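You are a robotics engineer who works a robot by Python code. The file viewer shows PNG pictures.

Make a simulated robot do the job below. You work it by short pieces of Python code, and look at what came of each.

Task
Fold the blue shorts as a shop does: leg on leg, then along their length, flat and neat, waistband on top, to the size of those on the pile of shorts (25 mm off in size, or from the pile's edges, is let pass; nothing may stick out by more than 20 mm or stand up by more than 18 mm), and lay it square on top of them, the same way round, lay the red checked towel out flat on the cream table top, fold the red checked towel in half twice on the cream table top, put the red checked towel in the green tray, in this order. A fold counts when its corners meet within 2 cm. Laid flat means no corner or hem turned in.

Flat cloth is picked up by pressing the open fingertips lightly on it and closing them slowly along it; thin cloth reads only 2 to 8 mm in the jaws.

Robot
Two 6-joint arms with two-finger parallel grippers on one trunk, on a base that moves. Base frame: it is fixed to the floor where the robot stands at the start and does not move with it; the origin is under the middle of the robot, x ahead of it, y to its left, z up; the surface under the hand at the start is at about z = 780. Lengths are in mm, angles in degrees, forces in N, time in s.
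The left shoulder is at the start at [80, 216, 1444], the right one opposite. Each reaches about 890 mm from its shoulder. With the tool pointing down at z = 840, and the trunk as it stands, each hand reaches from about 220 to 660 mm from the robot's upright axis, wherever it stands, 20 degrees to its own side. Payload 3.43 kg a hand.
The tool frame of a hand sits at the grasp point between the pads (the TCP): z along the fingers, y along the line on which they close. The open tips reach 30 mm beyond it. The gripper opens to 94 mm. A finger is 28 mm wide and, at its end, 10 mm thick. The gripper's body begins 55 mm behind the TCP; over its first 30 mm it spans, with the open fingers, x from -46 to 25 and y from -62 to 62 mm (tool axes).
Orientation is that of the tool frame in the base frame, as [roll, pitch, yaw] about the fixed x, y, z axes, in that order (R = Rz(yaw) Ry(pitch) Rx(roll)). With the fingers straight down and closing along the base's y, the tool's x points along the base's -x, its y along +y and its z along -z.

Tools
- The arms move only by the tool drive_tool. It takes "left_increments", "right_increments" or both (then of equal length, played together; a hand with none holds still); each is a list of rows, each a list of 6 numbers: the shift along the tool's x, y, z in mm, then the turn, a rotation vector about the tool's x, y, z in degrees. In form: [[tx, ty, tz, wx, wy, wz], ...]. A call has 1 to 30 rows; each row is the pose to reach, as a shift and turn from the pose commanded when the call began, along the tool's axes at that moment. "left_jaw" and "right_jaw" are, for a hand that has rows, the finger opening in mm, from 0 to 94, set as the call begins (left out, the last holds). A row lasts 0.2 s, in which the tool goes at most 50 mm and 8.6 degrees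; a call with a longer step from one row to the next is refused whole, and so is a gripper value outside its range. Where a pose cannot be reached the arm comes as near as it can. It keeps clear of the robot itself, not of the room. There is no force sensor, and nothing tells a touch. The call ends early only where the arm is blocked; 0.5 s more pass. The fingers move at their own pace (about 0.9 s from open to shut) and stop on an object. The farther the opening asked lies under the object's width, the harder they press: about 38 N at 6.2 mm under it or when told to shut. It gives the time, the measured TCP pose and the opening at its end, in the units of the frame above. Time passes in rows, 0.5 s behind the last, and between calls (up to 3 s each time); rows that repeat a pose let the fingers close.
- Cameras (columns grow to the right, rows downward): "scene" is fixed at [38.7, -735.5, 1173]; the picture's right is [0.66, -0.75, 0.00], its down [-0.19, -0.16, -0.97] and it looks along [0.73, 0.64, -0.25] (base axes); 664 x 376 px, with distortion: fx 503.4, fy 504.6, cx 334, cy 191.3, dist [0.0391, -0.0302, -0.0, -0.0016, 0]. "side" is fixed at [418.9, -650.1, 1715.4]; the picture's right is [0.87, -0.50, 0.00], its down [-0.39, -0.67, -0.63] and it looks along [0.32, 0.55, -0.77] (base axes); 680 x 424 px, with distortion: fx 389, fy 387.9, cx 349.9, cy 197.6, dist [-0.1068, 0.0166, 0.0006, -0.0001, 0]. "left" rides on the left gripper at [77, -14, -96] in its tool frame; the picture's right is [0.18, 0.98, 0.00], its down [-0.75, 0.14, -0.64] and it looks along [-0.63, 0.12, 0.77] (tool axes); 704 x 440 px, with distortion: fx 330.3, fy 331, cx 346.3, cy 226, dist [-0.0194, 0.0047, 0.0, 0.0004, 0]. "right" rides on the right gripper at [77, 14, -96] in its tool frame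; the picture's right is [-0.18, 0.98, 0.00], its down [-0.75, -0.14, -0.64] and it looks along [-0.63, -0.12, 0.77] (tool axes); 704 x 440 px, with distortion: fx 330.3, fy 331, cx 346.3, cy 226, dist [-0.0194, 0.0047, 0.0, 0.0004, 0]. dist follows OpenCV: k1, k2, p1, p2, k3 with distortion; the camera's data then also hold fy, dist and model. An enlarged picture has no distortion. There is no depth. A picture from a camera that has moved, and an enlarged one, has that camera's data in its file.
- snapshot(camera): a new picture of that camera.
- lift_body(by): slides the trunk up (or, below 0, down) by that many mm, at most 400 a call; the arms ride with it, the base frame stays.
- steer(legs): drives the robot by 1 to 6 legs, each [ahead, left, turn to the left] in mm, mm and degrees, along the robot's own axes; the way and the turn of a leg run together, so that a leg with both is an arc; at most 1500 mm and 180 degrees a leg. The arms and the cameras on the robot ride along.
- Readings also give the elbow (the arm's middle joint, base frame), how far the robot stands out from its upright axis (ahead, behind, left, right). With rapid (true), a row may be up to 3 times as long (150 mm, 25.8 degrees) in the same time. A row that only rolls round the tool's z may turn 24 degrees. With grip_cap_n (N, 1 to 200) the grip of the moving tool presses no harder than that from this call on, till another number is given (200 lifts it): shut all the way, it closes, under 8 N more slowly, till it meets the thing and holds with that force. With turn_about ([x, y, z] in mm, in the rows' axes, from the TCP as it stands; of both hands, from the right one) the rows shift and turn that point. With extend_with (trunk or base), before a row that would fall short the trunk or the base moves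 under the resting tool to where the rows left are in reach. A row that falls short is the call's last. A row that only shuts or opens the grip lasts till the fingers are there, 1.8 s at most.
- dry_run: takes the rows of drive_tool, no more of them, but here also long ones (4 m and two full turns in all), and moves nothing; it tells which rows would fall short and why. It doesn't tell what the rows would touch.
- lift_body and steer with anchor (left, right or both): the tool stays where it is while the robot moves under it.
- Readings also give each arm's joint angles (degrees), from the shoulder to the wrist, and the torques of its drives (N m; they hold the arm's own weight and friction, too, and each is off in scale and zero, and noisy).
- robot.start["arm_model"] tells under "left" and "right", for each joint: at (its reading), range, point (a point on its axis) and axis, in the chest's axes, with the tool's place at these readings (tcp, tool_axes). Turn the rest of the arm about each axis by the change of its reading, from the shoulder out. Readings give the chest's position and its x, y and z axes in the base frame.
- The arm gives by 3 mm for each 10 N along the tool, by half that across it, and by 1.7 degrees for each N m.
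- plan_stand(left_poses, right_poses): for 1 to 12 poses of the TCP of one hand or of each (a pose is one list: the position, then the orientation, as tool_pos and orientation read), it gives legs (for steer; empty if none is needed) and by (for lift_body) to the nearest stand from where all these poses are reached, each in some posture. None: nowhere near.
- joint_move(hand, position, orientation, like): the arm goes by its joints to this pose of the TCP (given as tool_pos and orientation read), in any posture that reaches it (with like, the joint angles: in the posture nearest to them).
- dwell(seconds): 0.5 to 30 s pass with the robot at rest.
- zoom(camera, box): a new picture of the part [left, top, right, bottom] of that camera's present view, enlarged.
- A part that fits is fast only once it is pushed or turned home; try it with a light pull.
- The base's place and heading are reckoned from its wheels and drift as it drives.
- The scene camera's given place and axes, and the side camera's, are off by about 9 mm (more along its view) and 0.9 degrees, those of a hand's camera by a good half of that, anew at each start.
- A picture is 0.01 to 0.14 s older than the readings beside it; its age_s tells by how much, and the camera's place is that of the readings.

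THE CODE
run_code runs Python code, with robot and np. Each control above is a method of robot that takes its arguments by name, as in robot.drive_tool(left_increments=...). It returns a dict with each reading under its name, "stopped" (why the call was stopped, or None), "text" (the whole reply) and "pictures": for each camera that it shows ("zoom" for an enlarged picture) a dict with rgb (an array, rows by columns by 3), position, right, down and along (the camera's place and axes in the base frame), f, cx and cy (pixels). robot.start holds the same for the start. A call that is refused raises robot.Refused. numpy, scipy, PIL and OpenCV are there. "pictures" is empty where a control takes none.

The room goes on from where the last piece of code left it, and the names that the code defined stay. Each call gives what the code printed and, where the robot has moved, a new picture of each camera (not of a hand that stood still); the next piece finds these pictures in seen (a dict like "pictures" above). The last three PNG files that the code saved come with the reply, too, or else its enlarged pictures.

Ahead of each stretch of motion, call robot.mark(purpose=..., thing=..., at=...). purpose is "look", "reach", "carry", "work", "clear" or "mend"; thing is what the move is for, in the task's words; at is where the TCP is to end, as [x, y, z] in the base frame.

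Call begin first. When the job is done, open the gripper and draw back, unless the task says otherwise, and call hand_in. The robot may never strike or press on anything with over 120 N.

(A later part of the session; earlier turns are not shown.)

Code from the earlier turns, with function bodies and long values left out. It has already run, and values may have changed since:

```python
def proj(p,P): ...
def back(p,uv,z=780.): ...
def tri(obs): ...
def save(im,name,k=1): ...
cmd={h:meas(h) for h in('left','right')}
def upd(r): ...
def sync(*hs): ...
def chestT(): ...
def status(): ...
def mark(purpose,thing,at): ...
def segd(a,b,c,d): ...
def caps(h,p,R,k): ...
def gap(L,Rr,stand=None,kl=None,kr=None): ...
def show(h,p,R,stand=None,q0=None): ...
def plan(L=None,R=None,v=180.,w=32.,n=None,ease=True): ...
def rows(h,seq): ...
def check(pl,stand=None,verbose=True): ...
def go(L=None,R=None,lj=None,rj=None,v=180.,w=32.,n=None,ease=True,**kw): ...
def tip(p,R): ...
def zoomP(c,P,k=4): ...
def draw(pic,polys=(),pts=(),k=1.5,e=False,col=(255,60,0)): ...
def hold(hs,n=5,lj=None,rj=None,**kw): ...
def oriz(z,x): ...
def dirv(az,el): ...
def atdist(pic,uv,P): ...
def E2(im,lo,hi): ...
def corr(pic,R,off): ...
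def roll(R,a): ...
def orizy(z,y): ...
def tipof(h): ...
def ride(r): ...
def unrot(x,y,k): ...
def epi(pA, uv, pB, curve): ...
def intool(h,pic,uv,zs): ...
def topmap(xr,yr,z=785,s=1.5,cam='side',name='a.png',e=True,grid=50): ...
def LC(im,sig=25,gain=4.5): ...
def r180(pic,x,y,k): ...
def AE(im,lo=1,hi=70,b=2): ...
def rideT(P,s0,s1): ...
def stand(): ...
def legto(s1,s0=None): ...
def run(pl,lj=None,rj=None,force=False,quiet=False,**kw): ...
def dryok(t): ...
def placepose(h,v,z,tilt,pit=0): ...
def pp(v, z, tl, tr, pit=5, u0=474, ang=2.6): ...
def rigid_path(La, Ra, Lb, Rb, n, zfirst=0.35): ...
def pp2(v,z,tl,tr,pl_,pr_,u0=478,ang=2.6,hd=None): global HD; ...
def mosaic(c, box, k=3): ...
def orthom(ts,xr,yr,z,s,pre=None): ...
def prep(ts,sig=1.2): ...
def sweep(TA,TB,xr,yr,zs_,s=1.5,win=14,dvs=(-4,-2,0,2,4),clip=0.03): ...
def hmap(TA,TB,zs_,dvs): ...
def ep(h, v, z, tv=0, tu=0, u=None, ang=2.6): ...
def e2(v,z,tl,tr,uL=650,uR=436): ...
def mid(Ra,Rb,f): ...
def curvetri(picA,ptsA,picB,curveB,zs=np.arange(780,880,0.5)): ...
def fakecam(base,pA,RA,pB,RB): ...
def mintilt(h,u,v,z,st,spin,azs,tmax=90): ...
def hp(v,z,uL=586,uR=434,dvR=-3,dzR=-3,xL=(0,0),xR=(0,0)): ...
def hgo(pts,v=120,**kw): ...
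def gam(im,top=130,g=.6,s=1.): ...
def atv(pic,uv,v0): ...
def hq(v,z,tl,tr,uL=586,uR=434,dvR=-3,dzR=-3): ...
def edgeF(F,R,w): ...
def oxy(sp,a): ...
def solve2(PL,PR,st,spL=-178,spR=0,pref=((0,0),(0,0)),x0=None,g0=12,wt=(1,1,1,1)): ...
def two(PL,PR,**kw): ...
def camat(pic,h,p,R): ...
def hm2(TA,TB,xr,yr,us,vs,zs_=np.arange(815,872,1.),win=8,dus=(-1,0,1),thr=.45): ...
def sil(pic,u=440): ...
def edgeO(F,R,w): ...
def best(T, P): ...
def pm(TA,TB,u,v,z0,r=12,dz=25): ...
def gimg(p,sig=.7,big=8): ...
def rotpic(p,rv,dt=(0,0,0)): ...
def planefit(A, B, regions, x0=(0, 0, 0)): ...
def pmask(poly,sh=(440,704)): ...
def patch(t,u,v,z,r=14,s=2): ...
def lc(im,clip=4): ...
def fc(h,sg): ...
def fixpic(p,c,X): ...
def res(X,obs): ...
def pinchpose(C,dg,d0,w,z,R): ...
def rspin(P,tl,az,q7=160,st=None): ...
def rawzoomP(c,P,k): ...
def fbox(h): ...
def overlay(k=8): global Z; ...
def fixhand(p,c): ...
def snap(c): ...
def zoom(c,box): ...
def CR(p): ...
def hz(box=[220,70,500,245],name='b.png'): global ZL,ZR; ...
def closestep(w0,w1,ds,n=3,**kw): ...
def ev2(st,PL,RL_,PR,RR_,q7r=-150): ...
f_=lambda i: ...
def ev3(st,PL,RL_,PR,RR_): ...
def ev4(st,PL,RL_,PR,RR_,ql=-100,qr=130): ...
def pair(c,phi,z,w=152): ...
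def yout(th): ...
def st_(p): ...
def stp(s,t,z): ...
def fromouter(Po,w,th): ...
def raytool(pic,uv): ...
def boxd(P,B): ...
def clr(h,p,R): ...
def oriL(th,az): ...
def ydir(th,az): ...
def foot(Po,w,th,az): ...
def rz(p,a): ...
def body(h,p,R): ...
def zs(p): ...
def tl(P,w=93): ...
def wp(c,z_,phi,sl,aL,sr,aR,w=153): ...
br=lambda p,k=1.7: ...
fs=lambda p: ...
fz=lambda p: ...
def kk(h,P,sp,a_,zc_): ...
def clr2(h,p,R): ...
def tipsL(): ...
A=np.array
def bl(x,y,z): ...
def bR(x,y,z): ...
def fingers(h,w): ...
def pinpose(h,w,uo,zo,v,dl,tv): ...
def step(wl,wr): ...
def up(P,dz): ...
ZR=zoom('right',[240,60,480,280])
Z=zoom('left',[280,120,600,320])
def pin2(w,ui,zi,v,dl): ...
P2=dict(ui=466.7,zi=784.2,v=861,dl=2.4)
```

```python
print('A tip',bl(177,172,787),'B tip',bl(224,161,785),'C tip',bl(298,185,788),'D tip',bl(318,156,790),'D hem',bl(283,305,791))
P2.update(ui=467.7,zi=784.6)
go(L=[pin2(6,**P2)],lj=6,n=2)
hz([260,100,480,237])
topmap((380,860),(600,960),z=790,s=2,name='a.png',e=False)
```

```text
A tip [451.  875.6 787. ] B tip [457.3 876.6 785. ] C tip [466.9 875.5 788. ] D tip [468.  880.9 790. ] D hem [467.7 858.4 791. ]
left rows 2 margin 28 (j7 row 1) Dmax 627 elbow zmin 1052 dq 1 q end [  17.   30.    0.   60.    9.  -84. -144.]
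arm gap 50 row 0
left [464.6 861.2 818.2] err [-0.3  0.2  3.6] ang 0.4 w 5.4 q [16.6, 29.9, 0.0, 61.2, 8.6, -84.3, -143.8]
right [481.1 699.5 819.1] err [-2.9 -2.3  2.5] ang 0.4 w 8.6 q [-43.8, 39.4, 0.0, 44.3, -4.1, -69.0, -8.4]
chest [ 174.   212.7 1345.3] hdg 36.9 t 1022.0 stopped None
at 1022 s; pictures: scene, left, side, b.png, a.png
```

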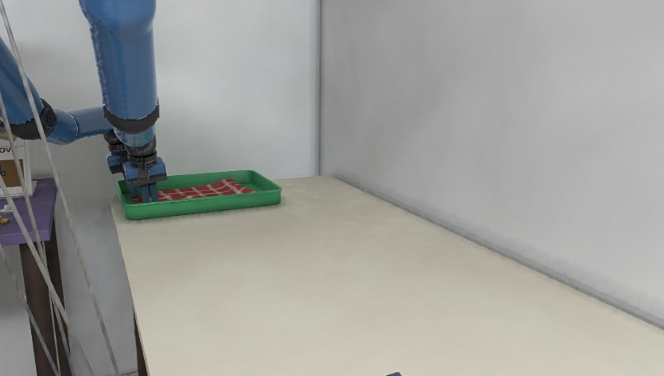

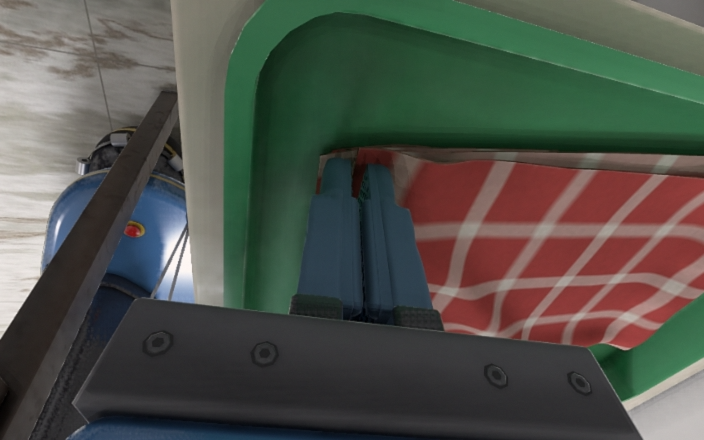

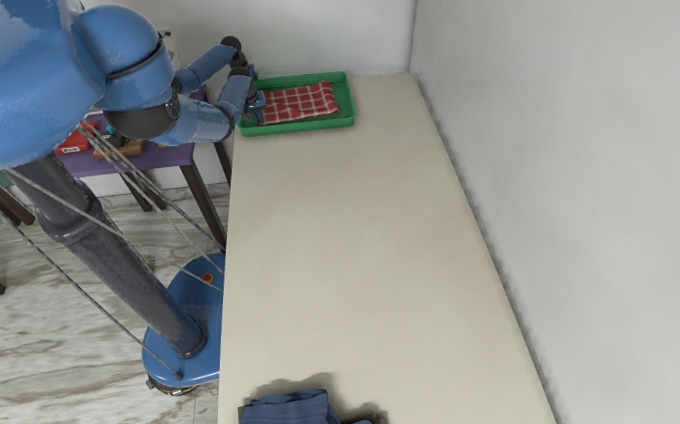

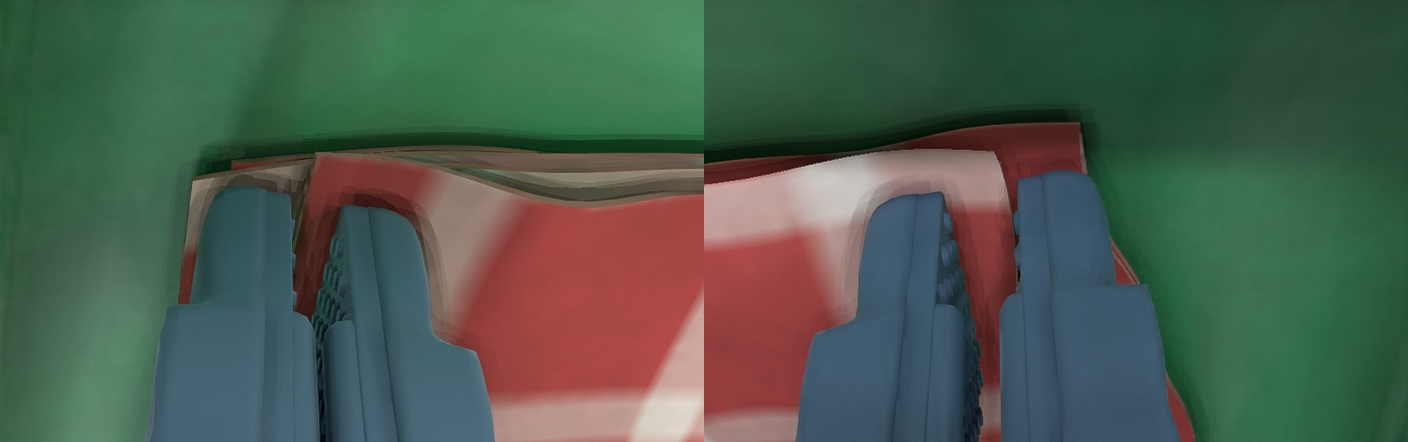

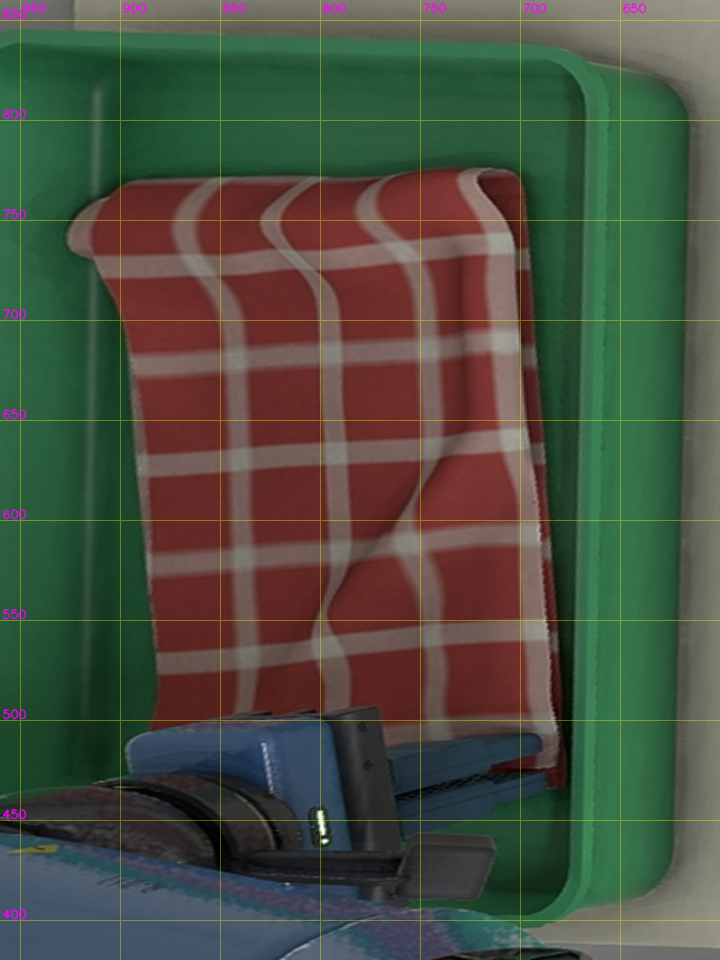

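```python
mark('clear','red checked towel',up(cmd['left'],22)[0])
go(L=[up(cmd['left'],22)],R=[up(cmd['right'],24)],n=4)
hz([240,70,480,220])
topmap((380,860),(600,960),z=790,s=2,name='a.png',e=False)
```

```text
left rows 4 margin 27 (j6 row 3) Dmax 624 elbow zmin 1050 dq 2 q end [  17.   30.    0.   64.    9.  -88. -143.]
right rows 4 margin 42 (j4 row 0) Dmax 659 elbow zmin 1086 dq 3 q end [-44.  39.   0.  49.  -4. -73.  -9.]
arm gap 49 row 3
left [464.  861.9 837.1] err [-0.9  0.9  0.5] ang 0.4 w 5.1 q [16.6, 29.6, 0.0, 65.2, 8.5, -88.1, -143.2]
right [482.2 699.5 841.9] err [-1.8 -2.3  1.3] ang 0.4 w 8.4 q [-43.8, 38.2, 0.0, 50.6, -4.0, -74.2, -8.8]
chest [ 175.3  214.  1344.8] hdg 36.9 t 1023.1 stopped None
at 1023 s; pictures: scene, right, left, side, b.png, a.png
```

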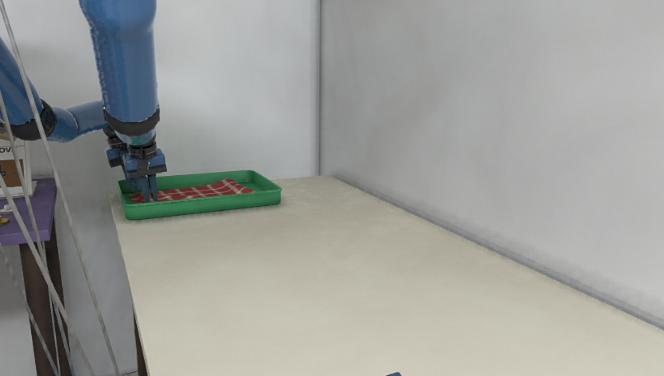

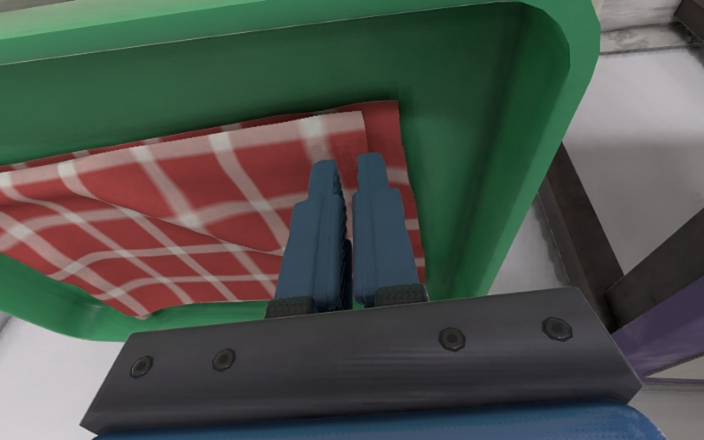

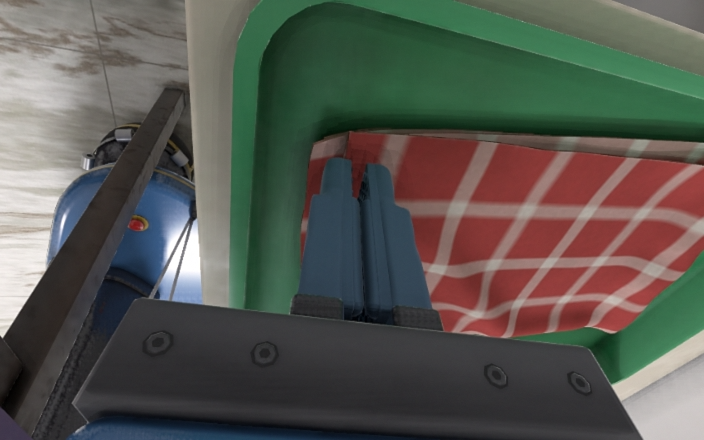

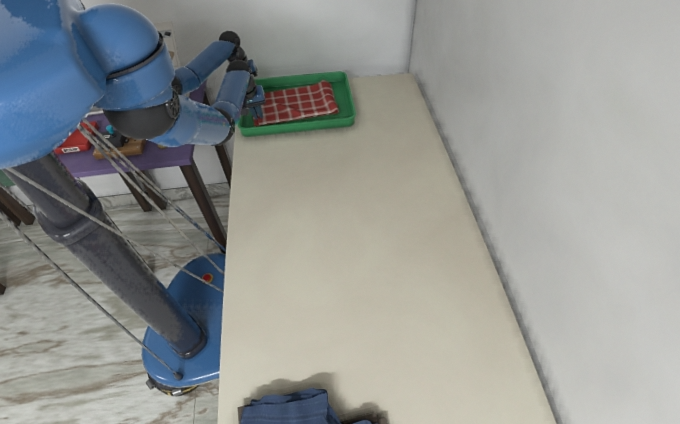

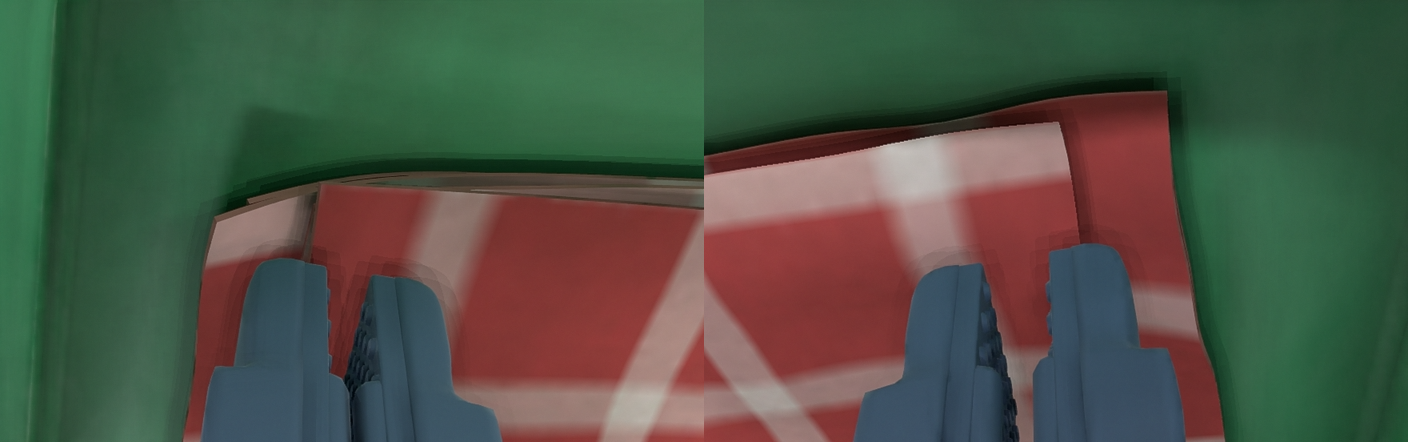

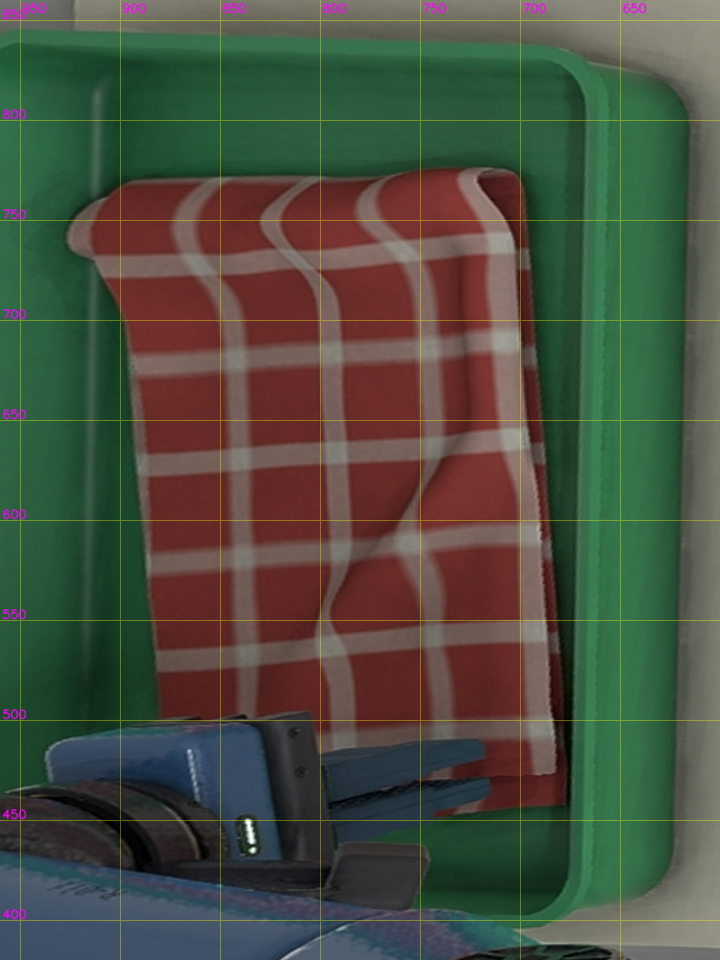

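```python
print('A tip',bl(216,217,788),bl(216,217,793),'B tip',bl(248,200,785),bl(248,200,788),'D tip',bl(322,184,790),bl(322,184,793))
print('AB nose',bR(1167,92,786),'CD nose',bR(1060,123,790),bR(1060,123,793))
Z=zoom('left',[290,105,400,174]); save(br(Z,1.8),'c.png')
```

```text
A tip [451.5 871.7 788. ] [450.6 874.2 793. ] B tip [456.7 873.6 785. ] [456.1 875.  788. ] D tip [466.7 879.7 790. ] [465.8 881.  793. ]
AB nose [462.6 686.1 786. ] CD nose [478.6 686.3 790. ] [478.1 684.2 793. ]
at 1023 s; pictures: c.png
```

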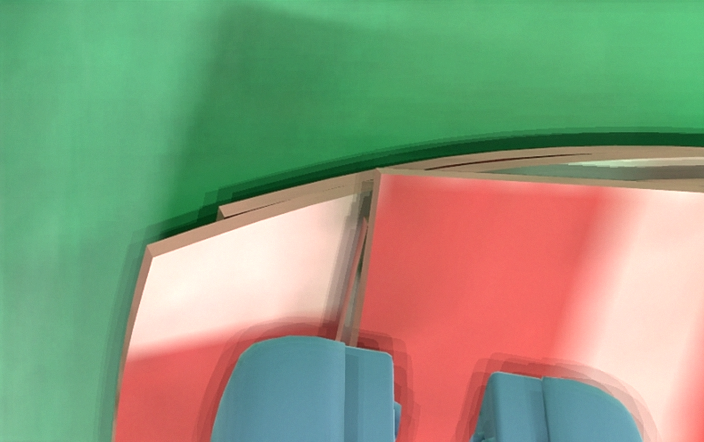

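```python
Z0=Z; ZR0=ZR
Lq=tip(A([462,820,865.]),oxy(-90,[8,3])); Rq=tip(A([478,655,875.]),oxy(90,[6,14]))
mark('clear','red checked towel',Lq[0])
go(L=[tip(A([468,852,835.]),oxy(-90,[10,1])),Lq],R=[tip(A([484,698,842.]),oxy(90,[7,14])),Rq],lj=70,rj=70,v=120)
Z1=zoomP('left',A([460,876,790.]),6); Z2=zoomP('right',A([470,686,788.]),6)
save(np.concatenate([br(Z1,1.6),br(Z2,1.6)],axis=1),'c.png')
```

```text
left rows 5 margin 13 (j6 row 4) Dmax 605 elbow zmin 1028 dq 5 q end [  13.   24.    0.   86.    4. -102. -138.]
right rows 5 margin 22 (j6 row 4) Dmax 639 elbow zmin 1042 dq 8 q end [-44.  28.   0.  80.  -4. -93. -10.]
arm gap 45 row 1
left [456.6 819.  895.9] err [-1.2  0.6  1.2] ang 0.3 w 70.0 q [12.8, 23.8, 0.0, 85.4, 4.4, -101.7, -138.6]
right [473.  645.7 905.4] err [-1.9 -2.1  1.5] ang 0.2 w 70.5 q [-43.8, 27.6, 0.0, 80.1, -3.7, -92.8, -10.0]
chest [ 175.2  214.5 1344.8] hdg 36.9 t 1024.7 stopped None
at 1025 s; pictures: scene, right, left, side, c.png
```

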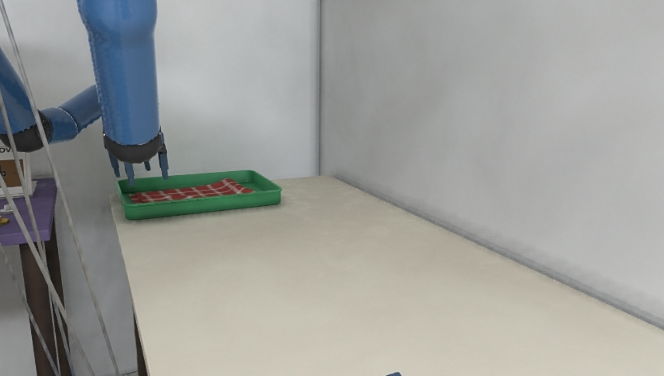

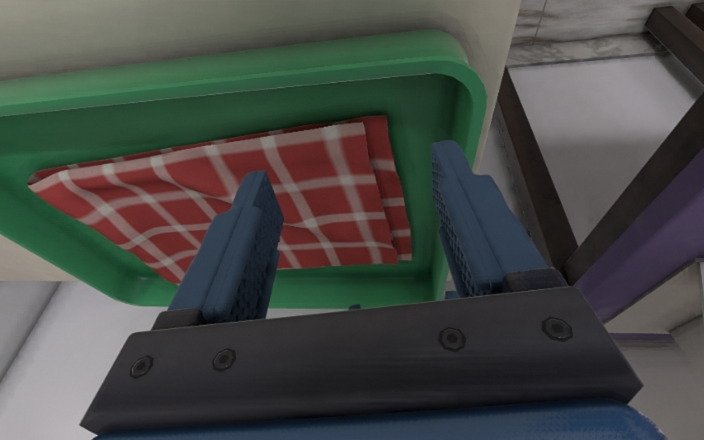

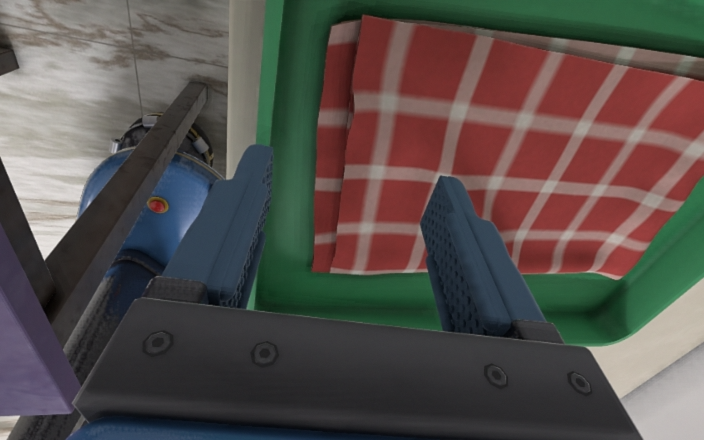

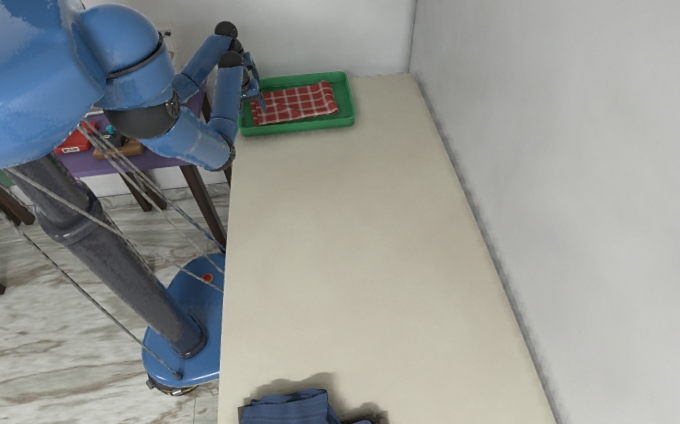

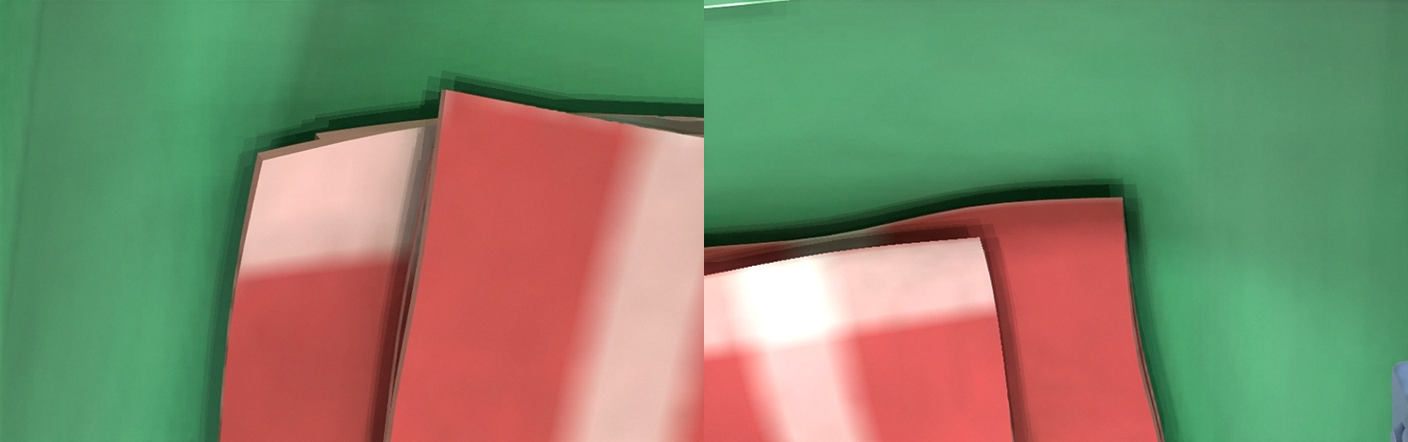

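```python
a=tri([(Z0,(148,246)),(Z1,(258,154))]); b=tri([(Z0,(219,207)),(Z1,(317,134))]); d=tri([(Z0,(378,170)),(Z1,(443,90))])
ab=tri([(ZR0,(1167-704,92)),(Z2,(1123-704,198))]); cd=tri([(ZR0,(1060-704,123)),(Z2,(979-704,238))])
print(a,b,d,ab,cd,sep='\n')
topmap((380,860),(600,960),z=790,s=2,name='a.png',e=False)
Zs=zoomP('scene',A([620,780,795.]),5); Zd=zoomP('side',A([620,780,795.]),5)
print(Zs['rgb'].shape,Zd['rgb'].shape)
save(br(Zs,1.3),'b.png'); save(br(Zd,1.3),'c.png')
```

```text
(array([451.6, 871.9, 788.4]), [0.4, 0.4])
(array([457. , 874. , 785.4]), [0.5, 0.5])
(array([467.1, 879.4, 788.6]), [0.4, 0.4])
(array([462.9, 692. , 777. ]), [0.2, 0.2])
(array([481.7, 700.8, 769.2]), [0.1, 0.1])
(377, 664, 3) (423, 680, 3)
at 1025 s; pictures: a.png, b.png, c.png
```

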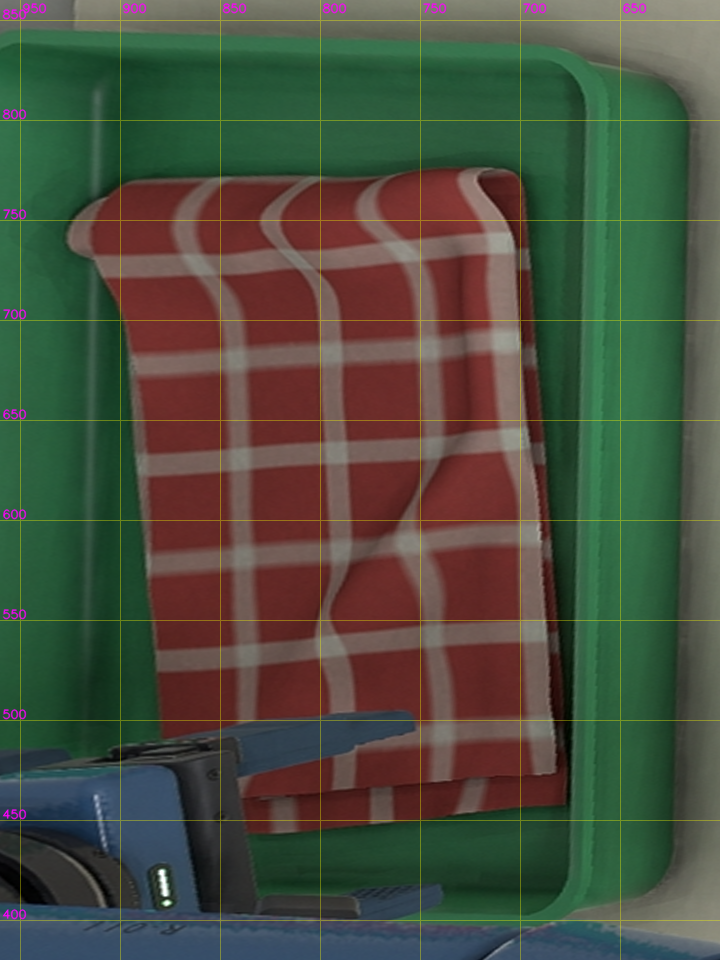

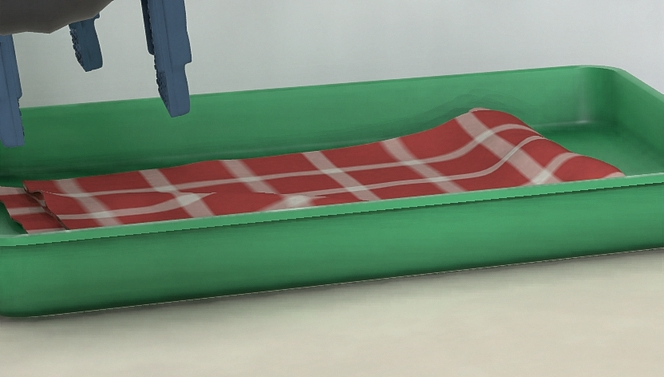

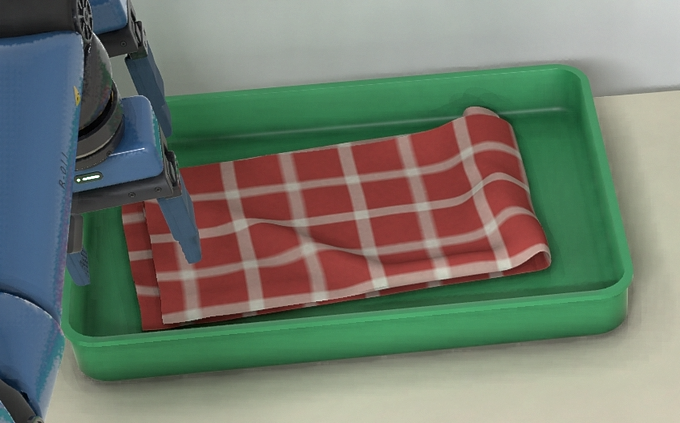

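```python
print('right fold ends',np.round(back(Z2,(1123-704,198),786),1),np.round(back(Z2,(979-704,238),790),1))
mark('clear','red checked towel',up(cmd['left'],95)[0])
r=robot.lift_body(by=95); print(r['stopped']); ride(r); sync(); status()
S=snap('side'); S0=robot.start['pictures']['side']
save(np.concatenate([S0['rgb'],S['rgb']],axis=1),'a.png')
Zp=zoom('side',[200,330,440,424]); save(br(Zp,1.4),'b.png')
Z3=zoomP('left',A([460,876,790.]),6) if 0<proj(snap('left'),A([460,876,790.]))[1]<440 else None
Zr=zoom('right',[250,100,480,290]); save(br(Zr,1.5),'c.png')
```

```text
right fold ends [462.5 685.2 786. ] [478.8 685.2 790. ]
None
left [457.5 819.7 989.3] err [0. 0. 0.] ang 0.0 w 70.0 q [12.8, 23.7, 0.0, 85.3, 4.4, -101.6, -138.6]
right [475.1 645.8 999.8] err [0. 0. 0.] ang 0.0 w 70.5 q [-43.9, 27.6, 0.0, 80.0, -3.7, -92.7, -10.0]
chest [ 175.   213.3 1440.6] hdg 36.9 t 1026.4 stopped None
at 1026 s; pictures: scene, right, left, side, a.png, b.png, c.png
```

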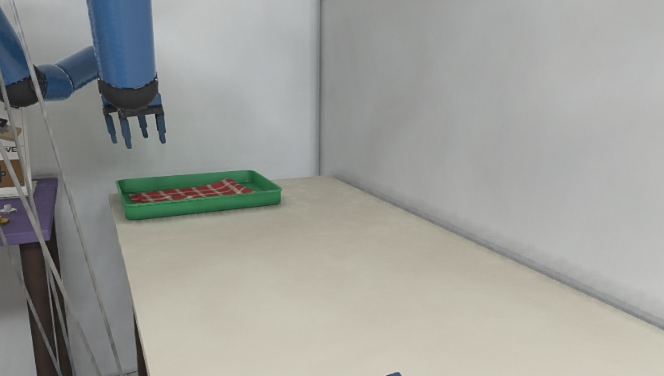

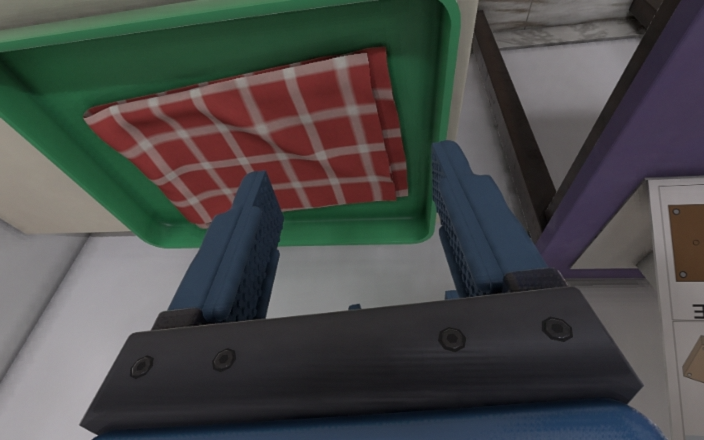

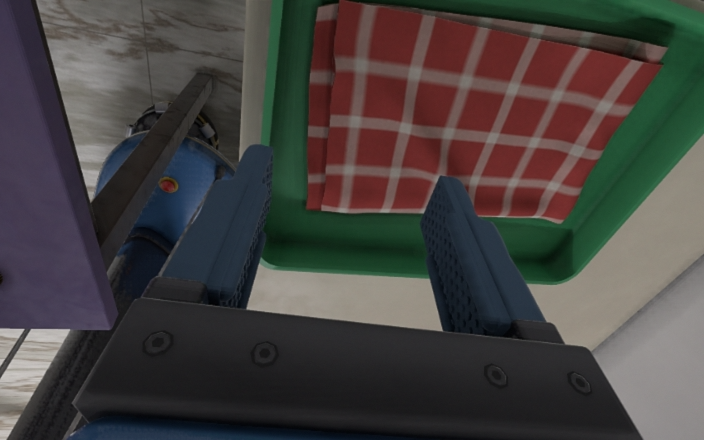

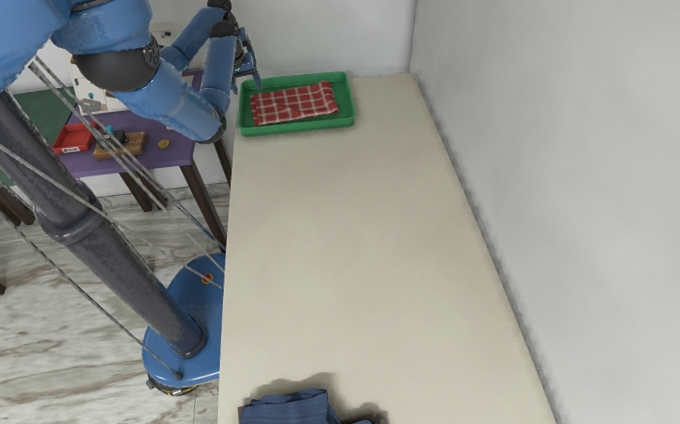

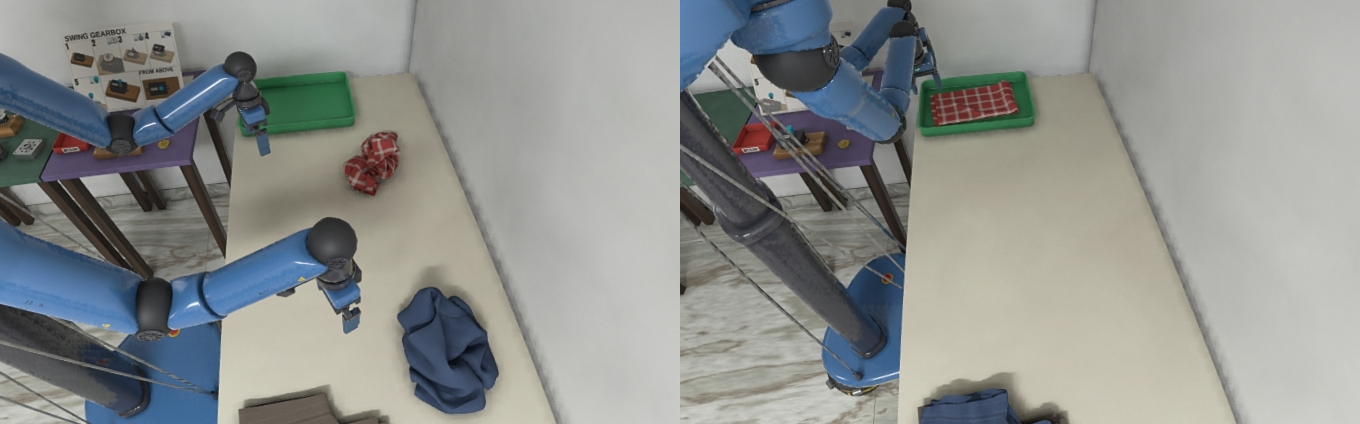

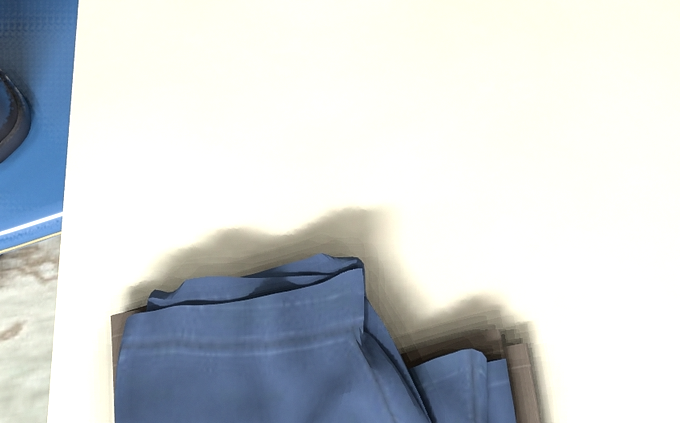

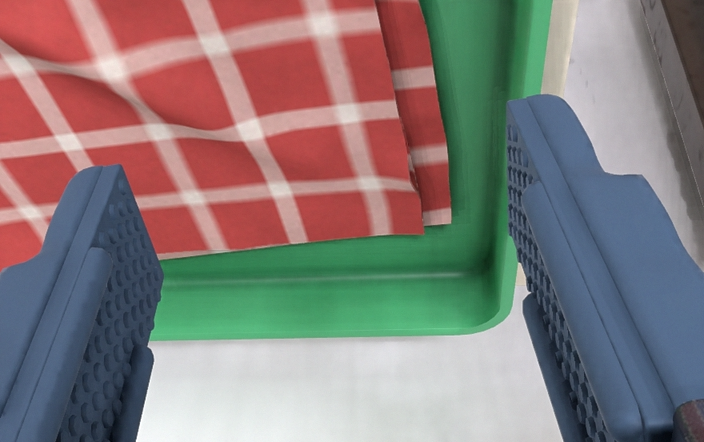

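```python
Zf=zoom('left',[580,10,704,88]); save(br(Zf,1.8),'c.png')
PL=snap('left')
print(np.round(back(PL,(662,63),805)),np.round(back(PL,(667,47),805)))
```

```text
[764. 885. 805.] [758. 897. 805.]
at 1026 s; pictures: c.png
```

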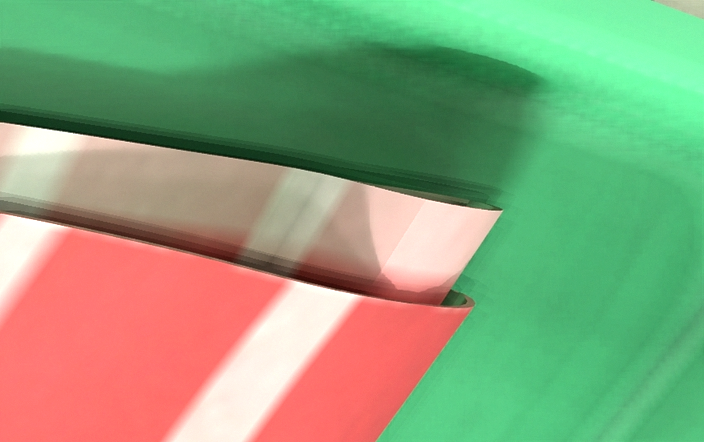

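Request:
hand_in()

```text
Handed in.
```

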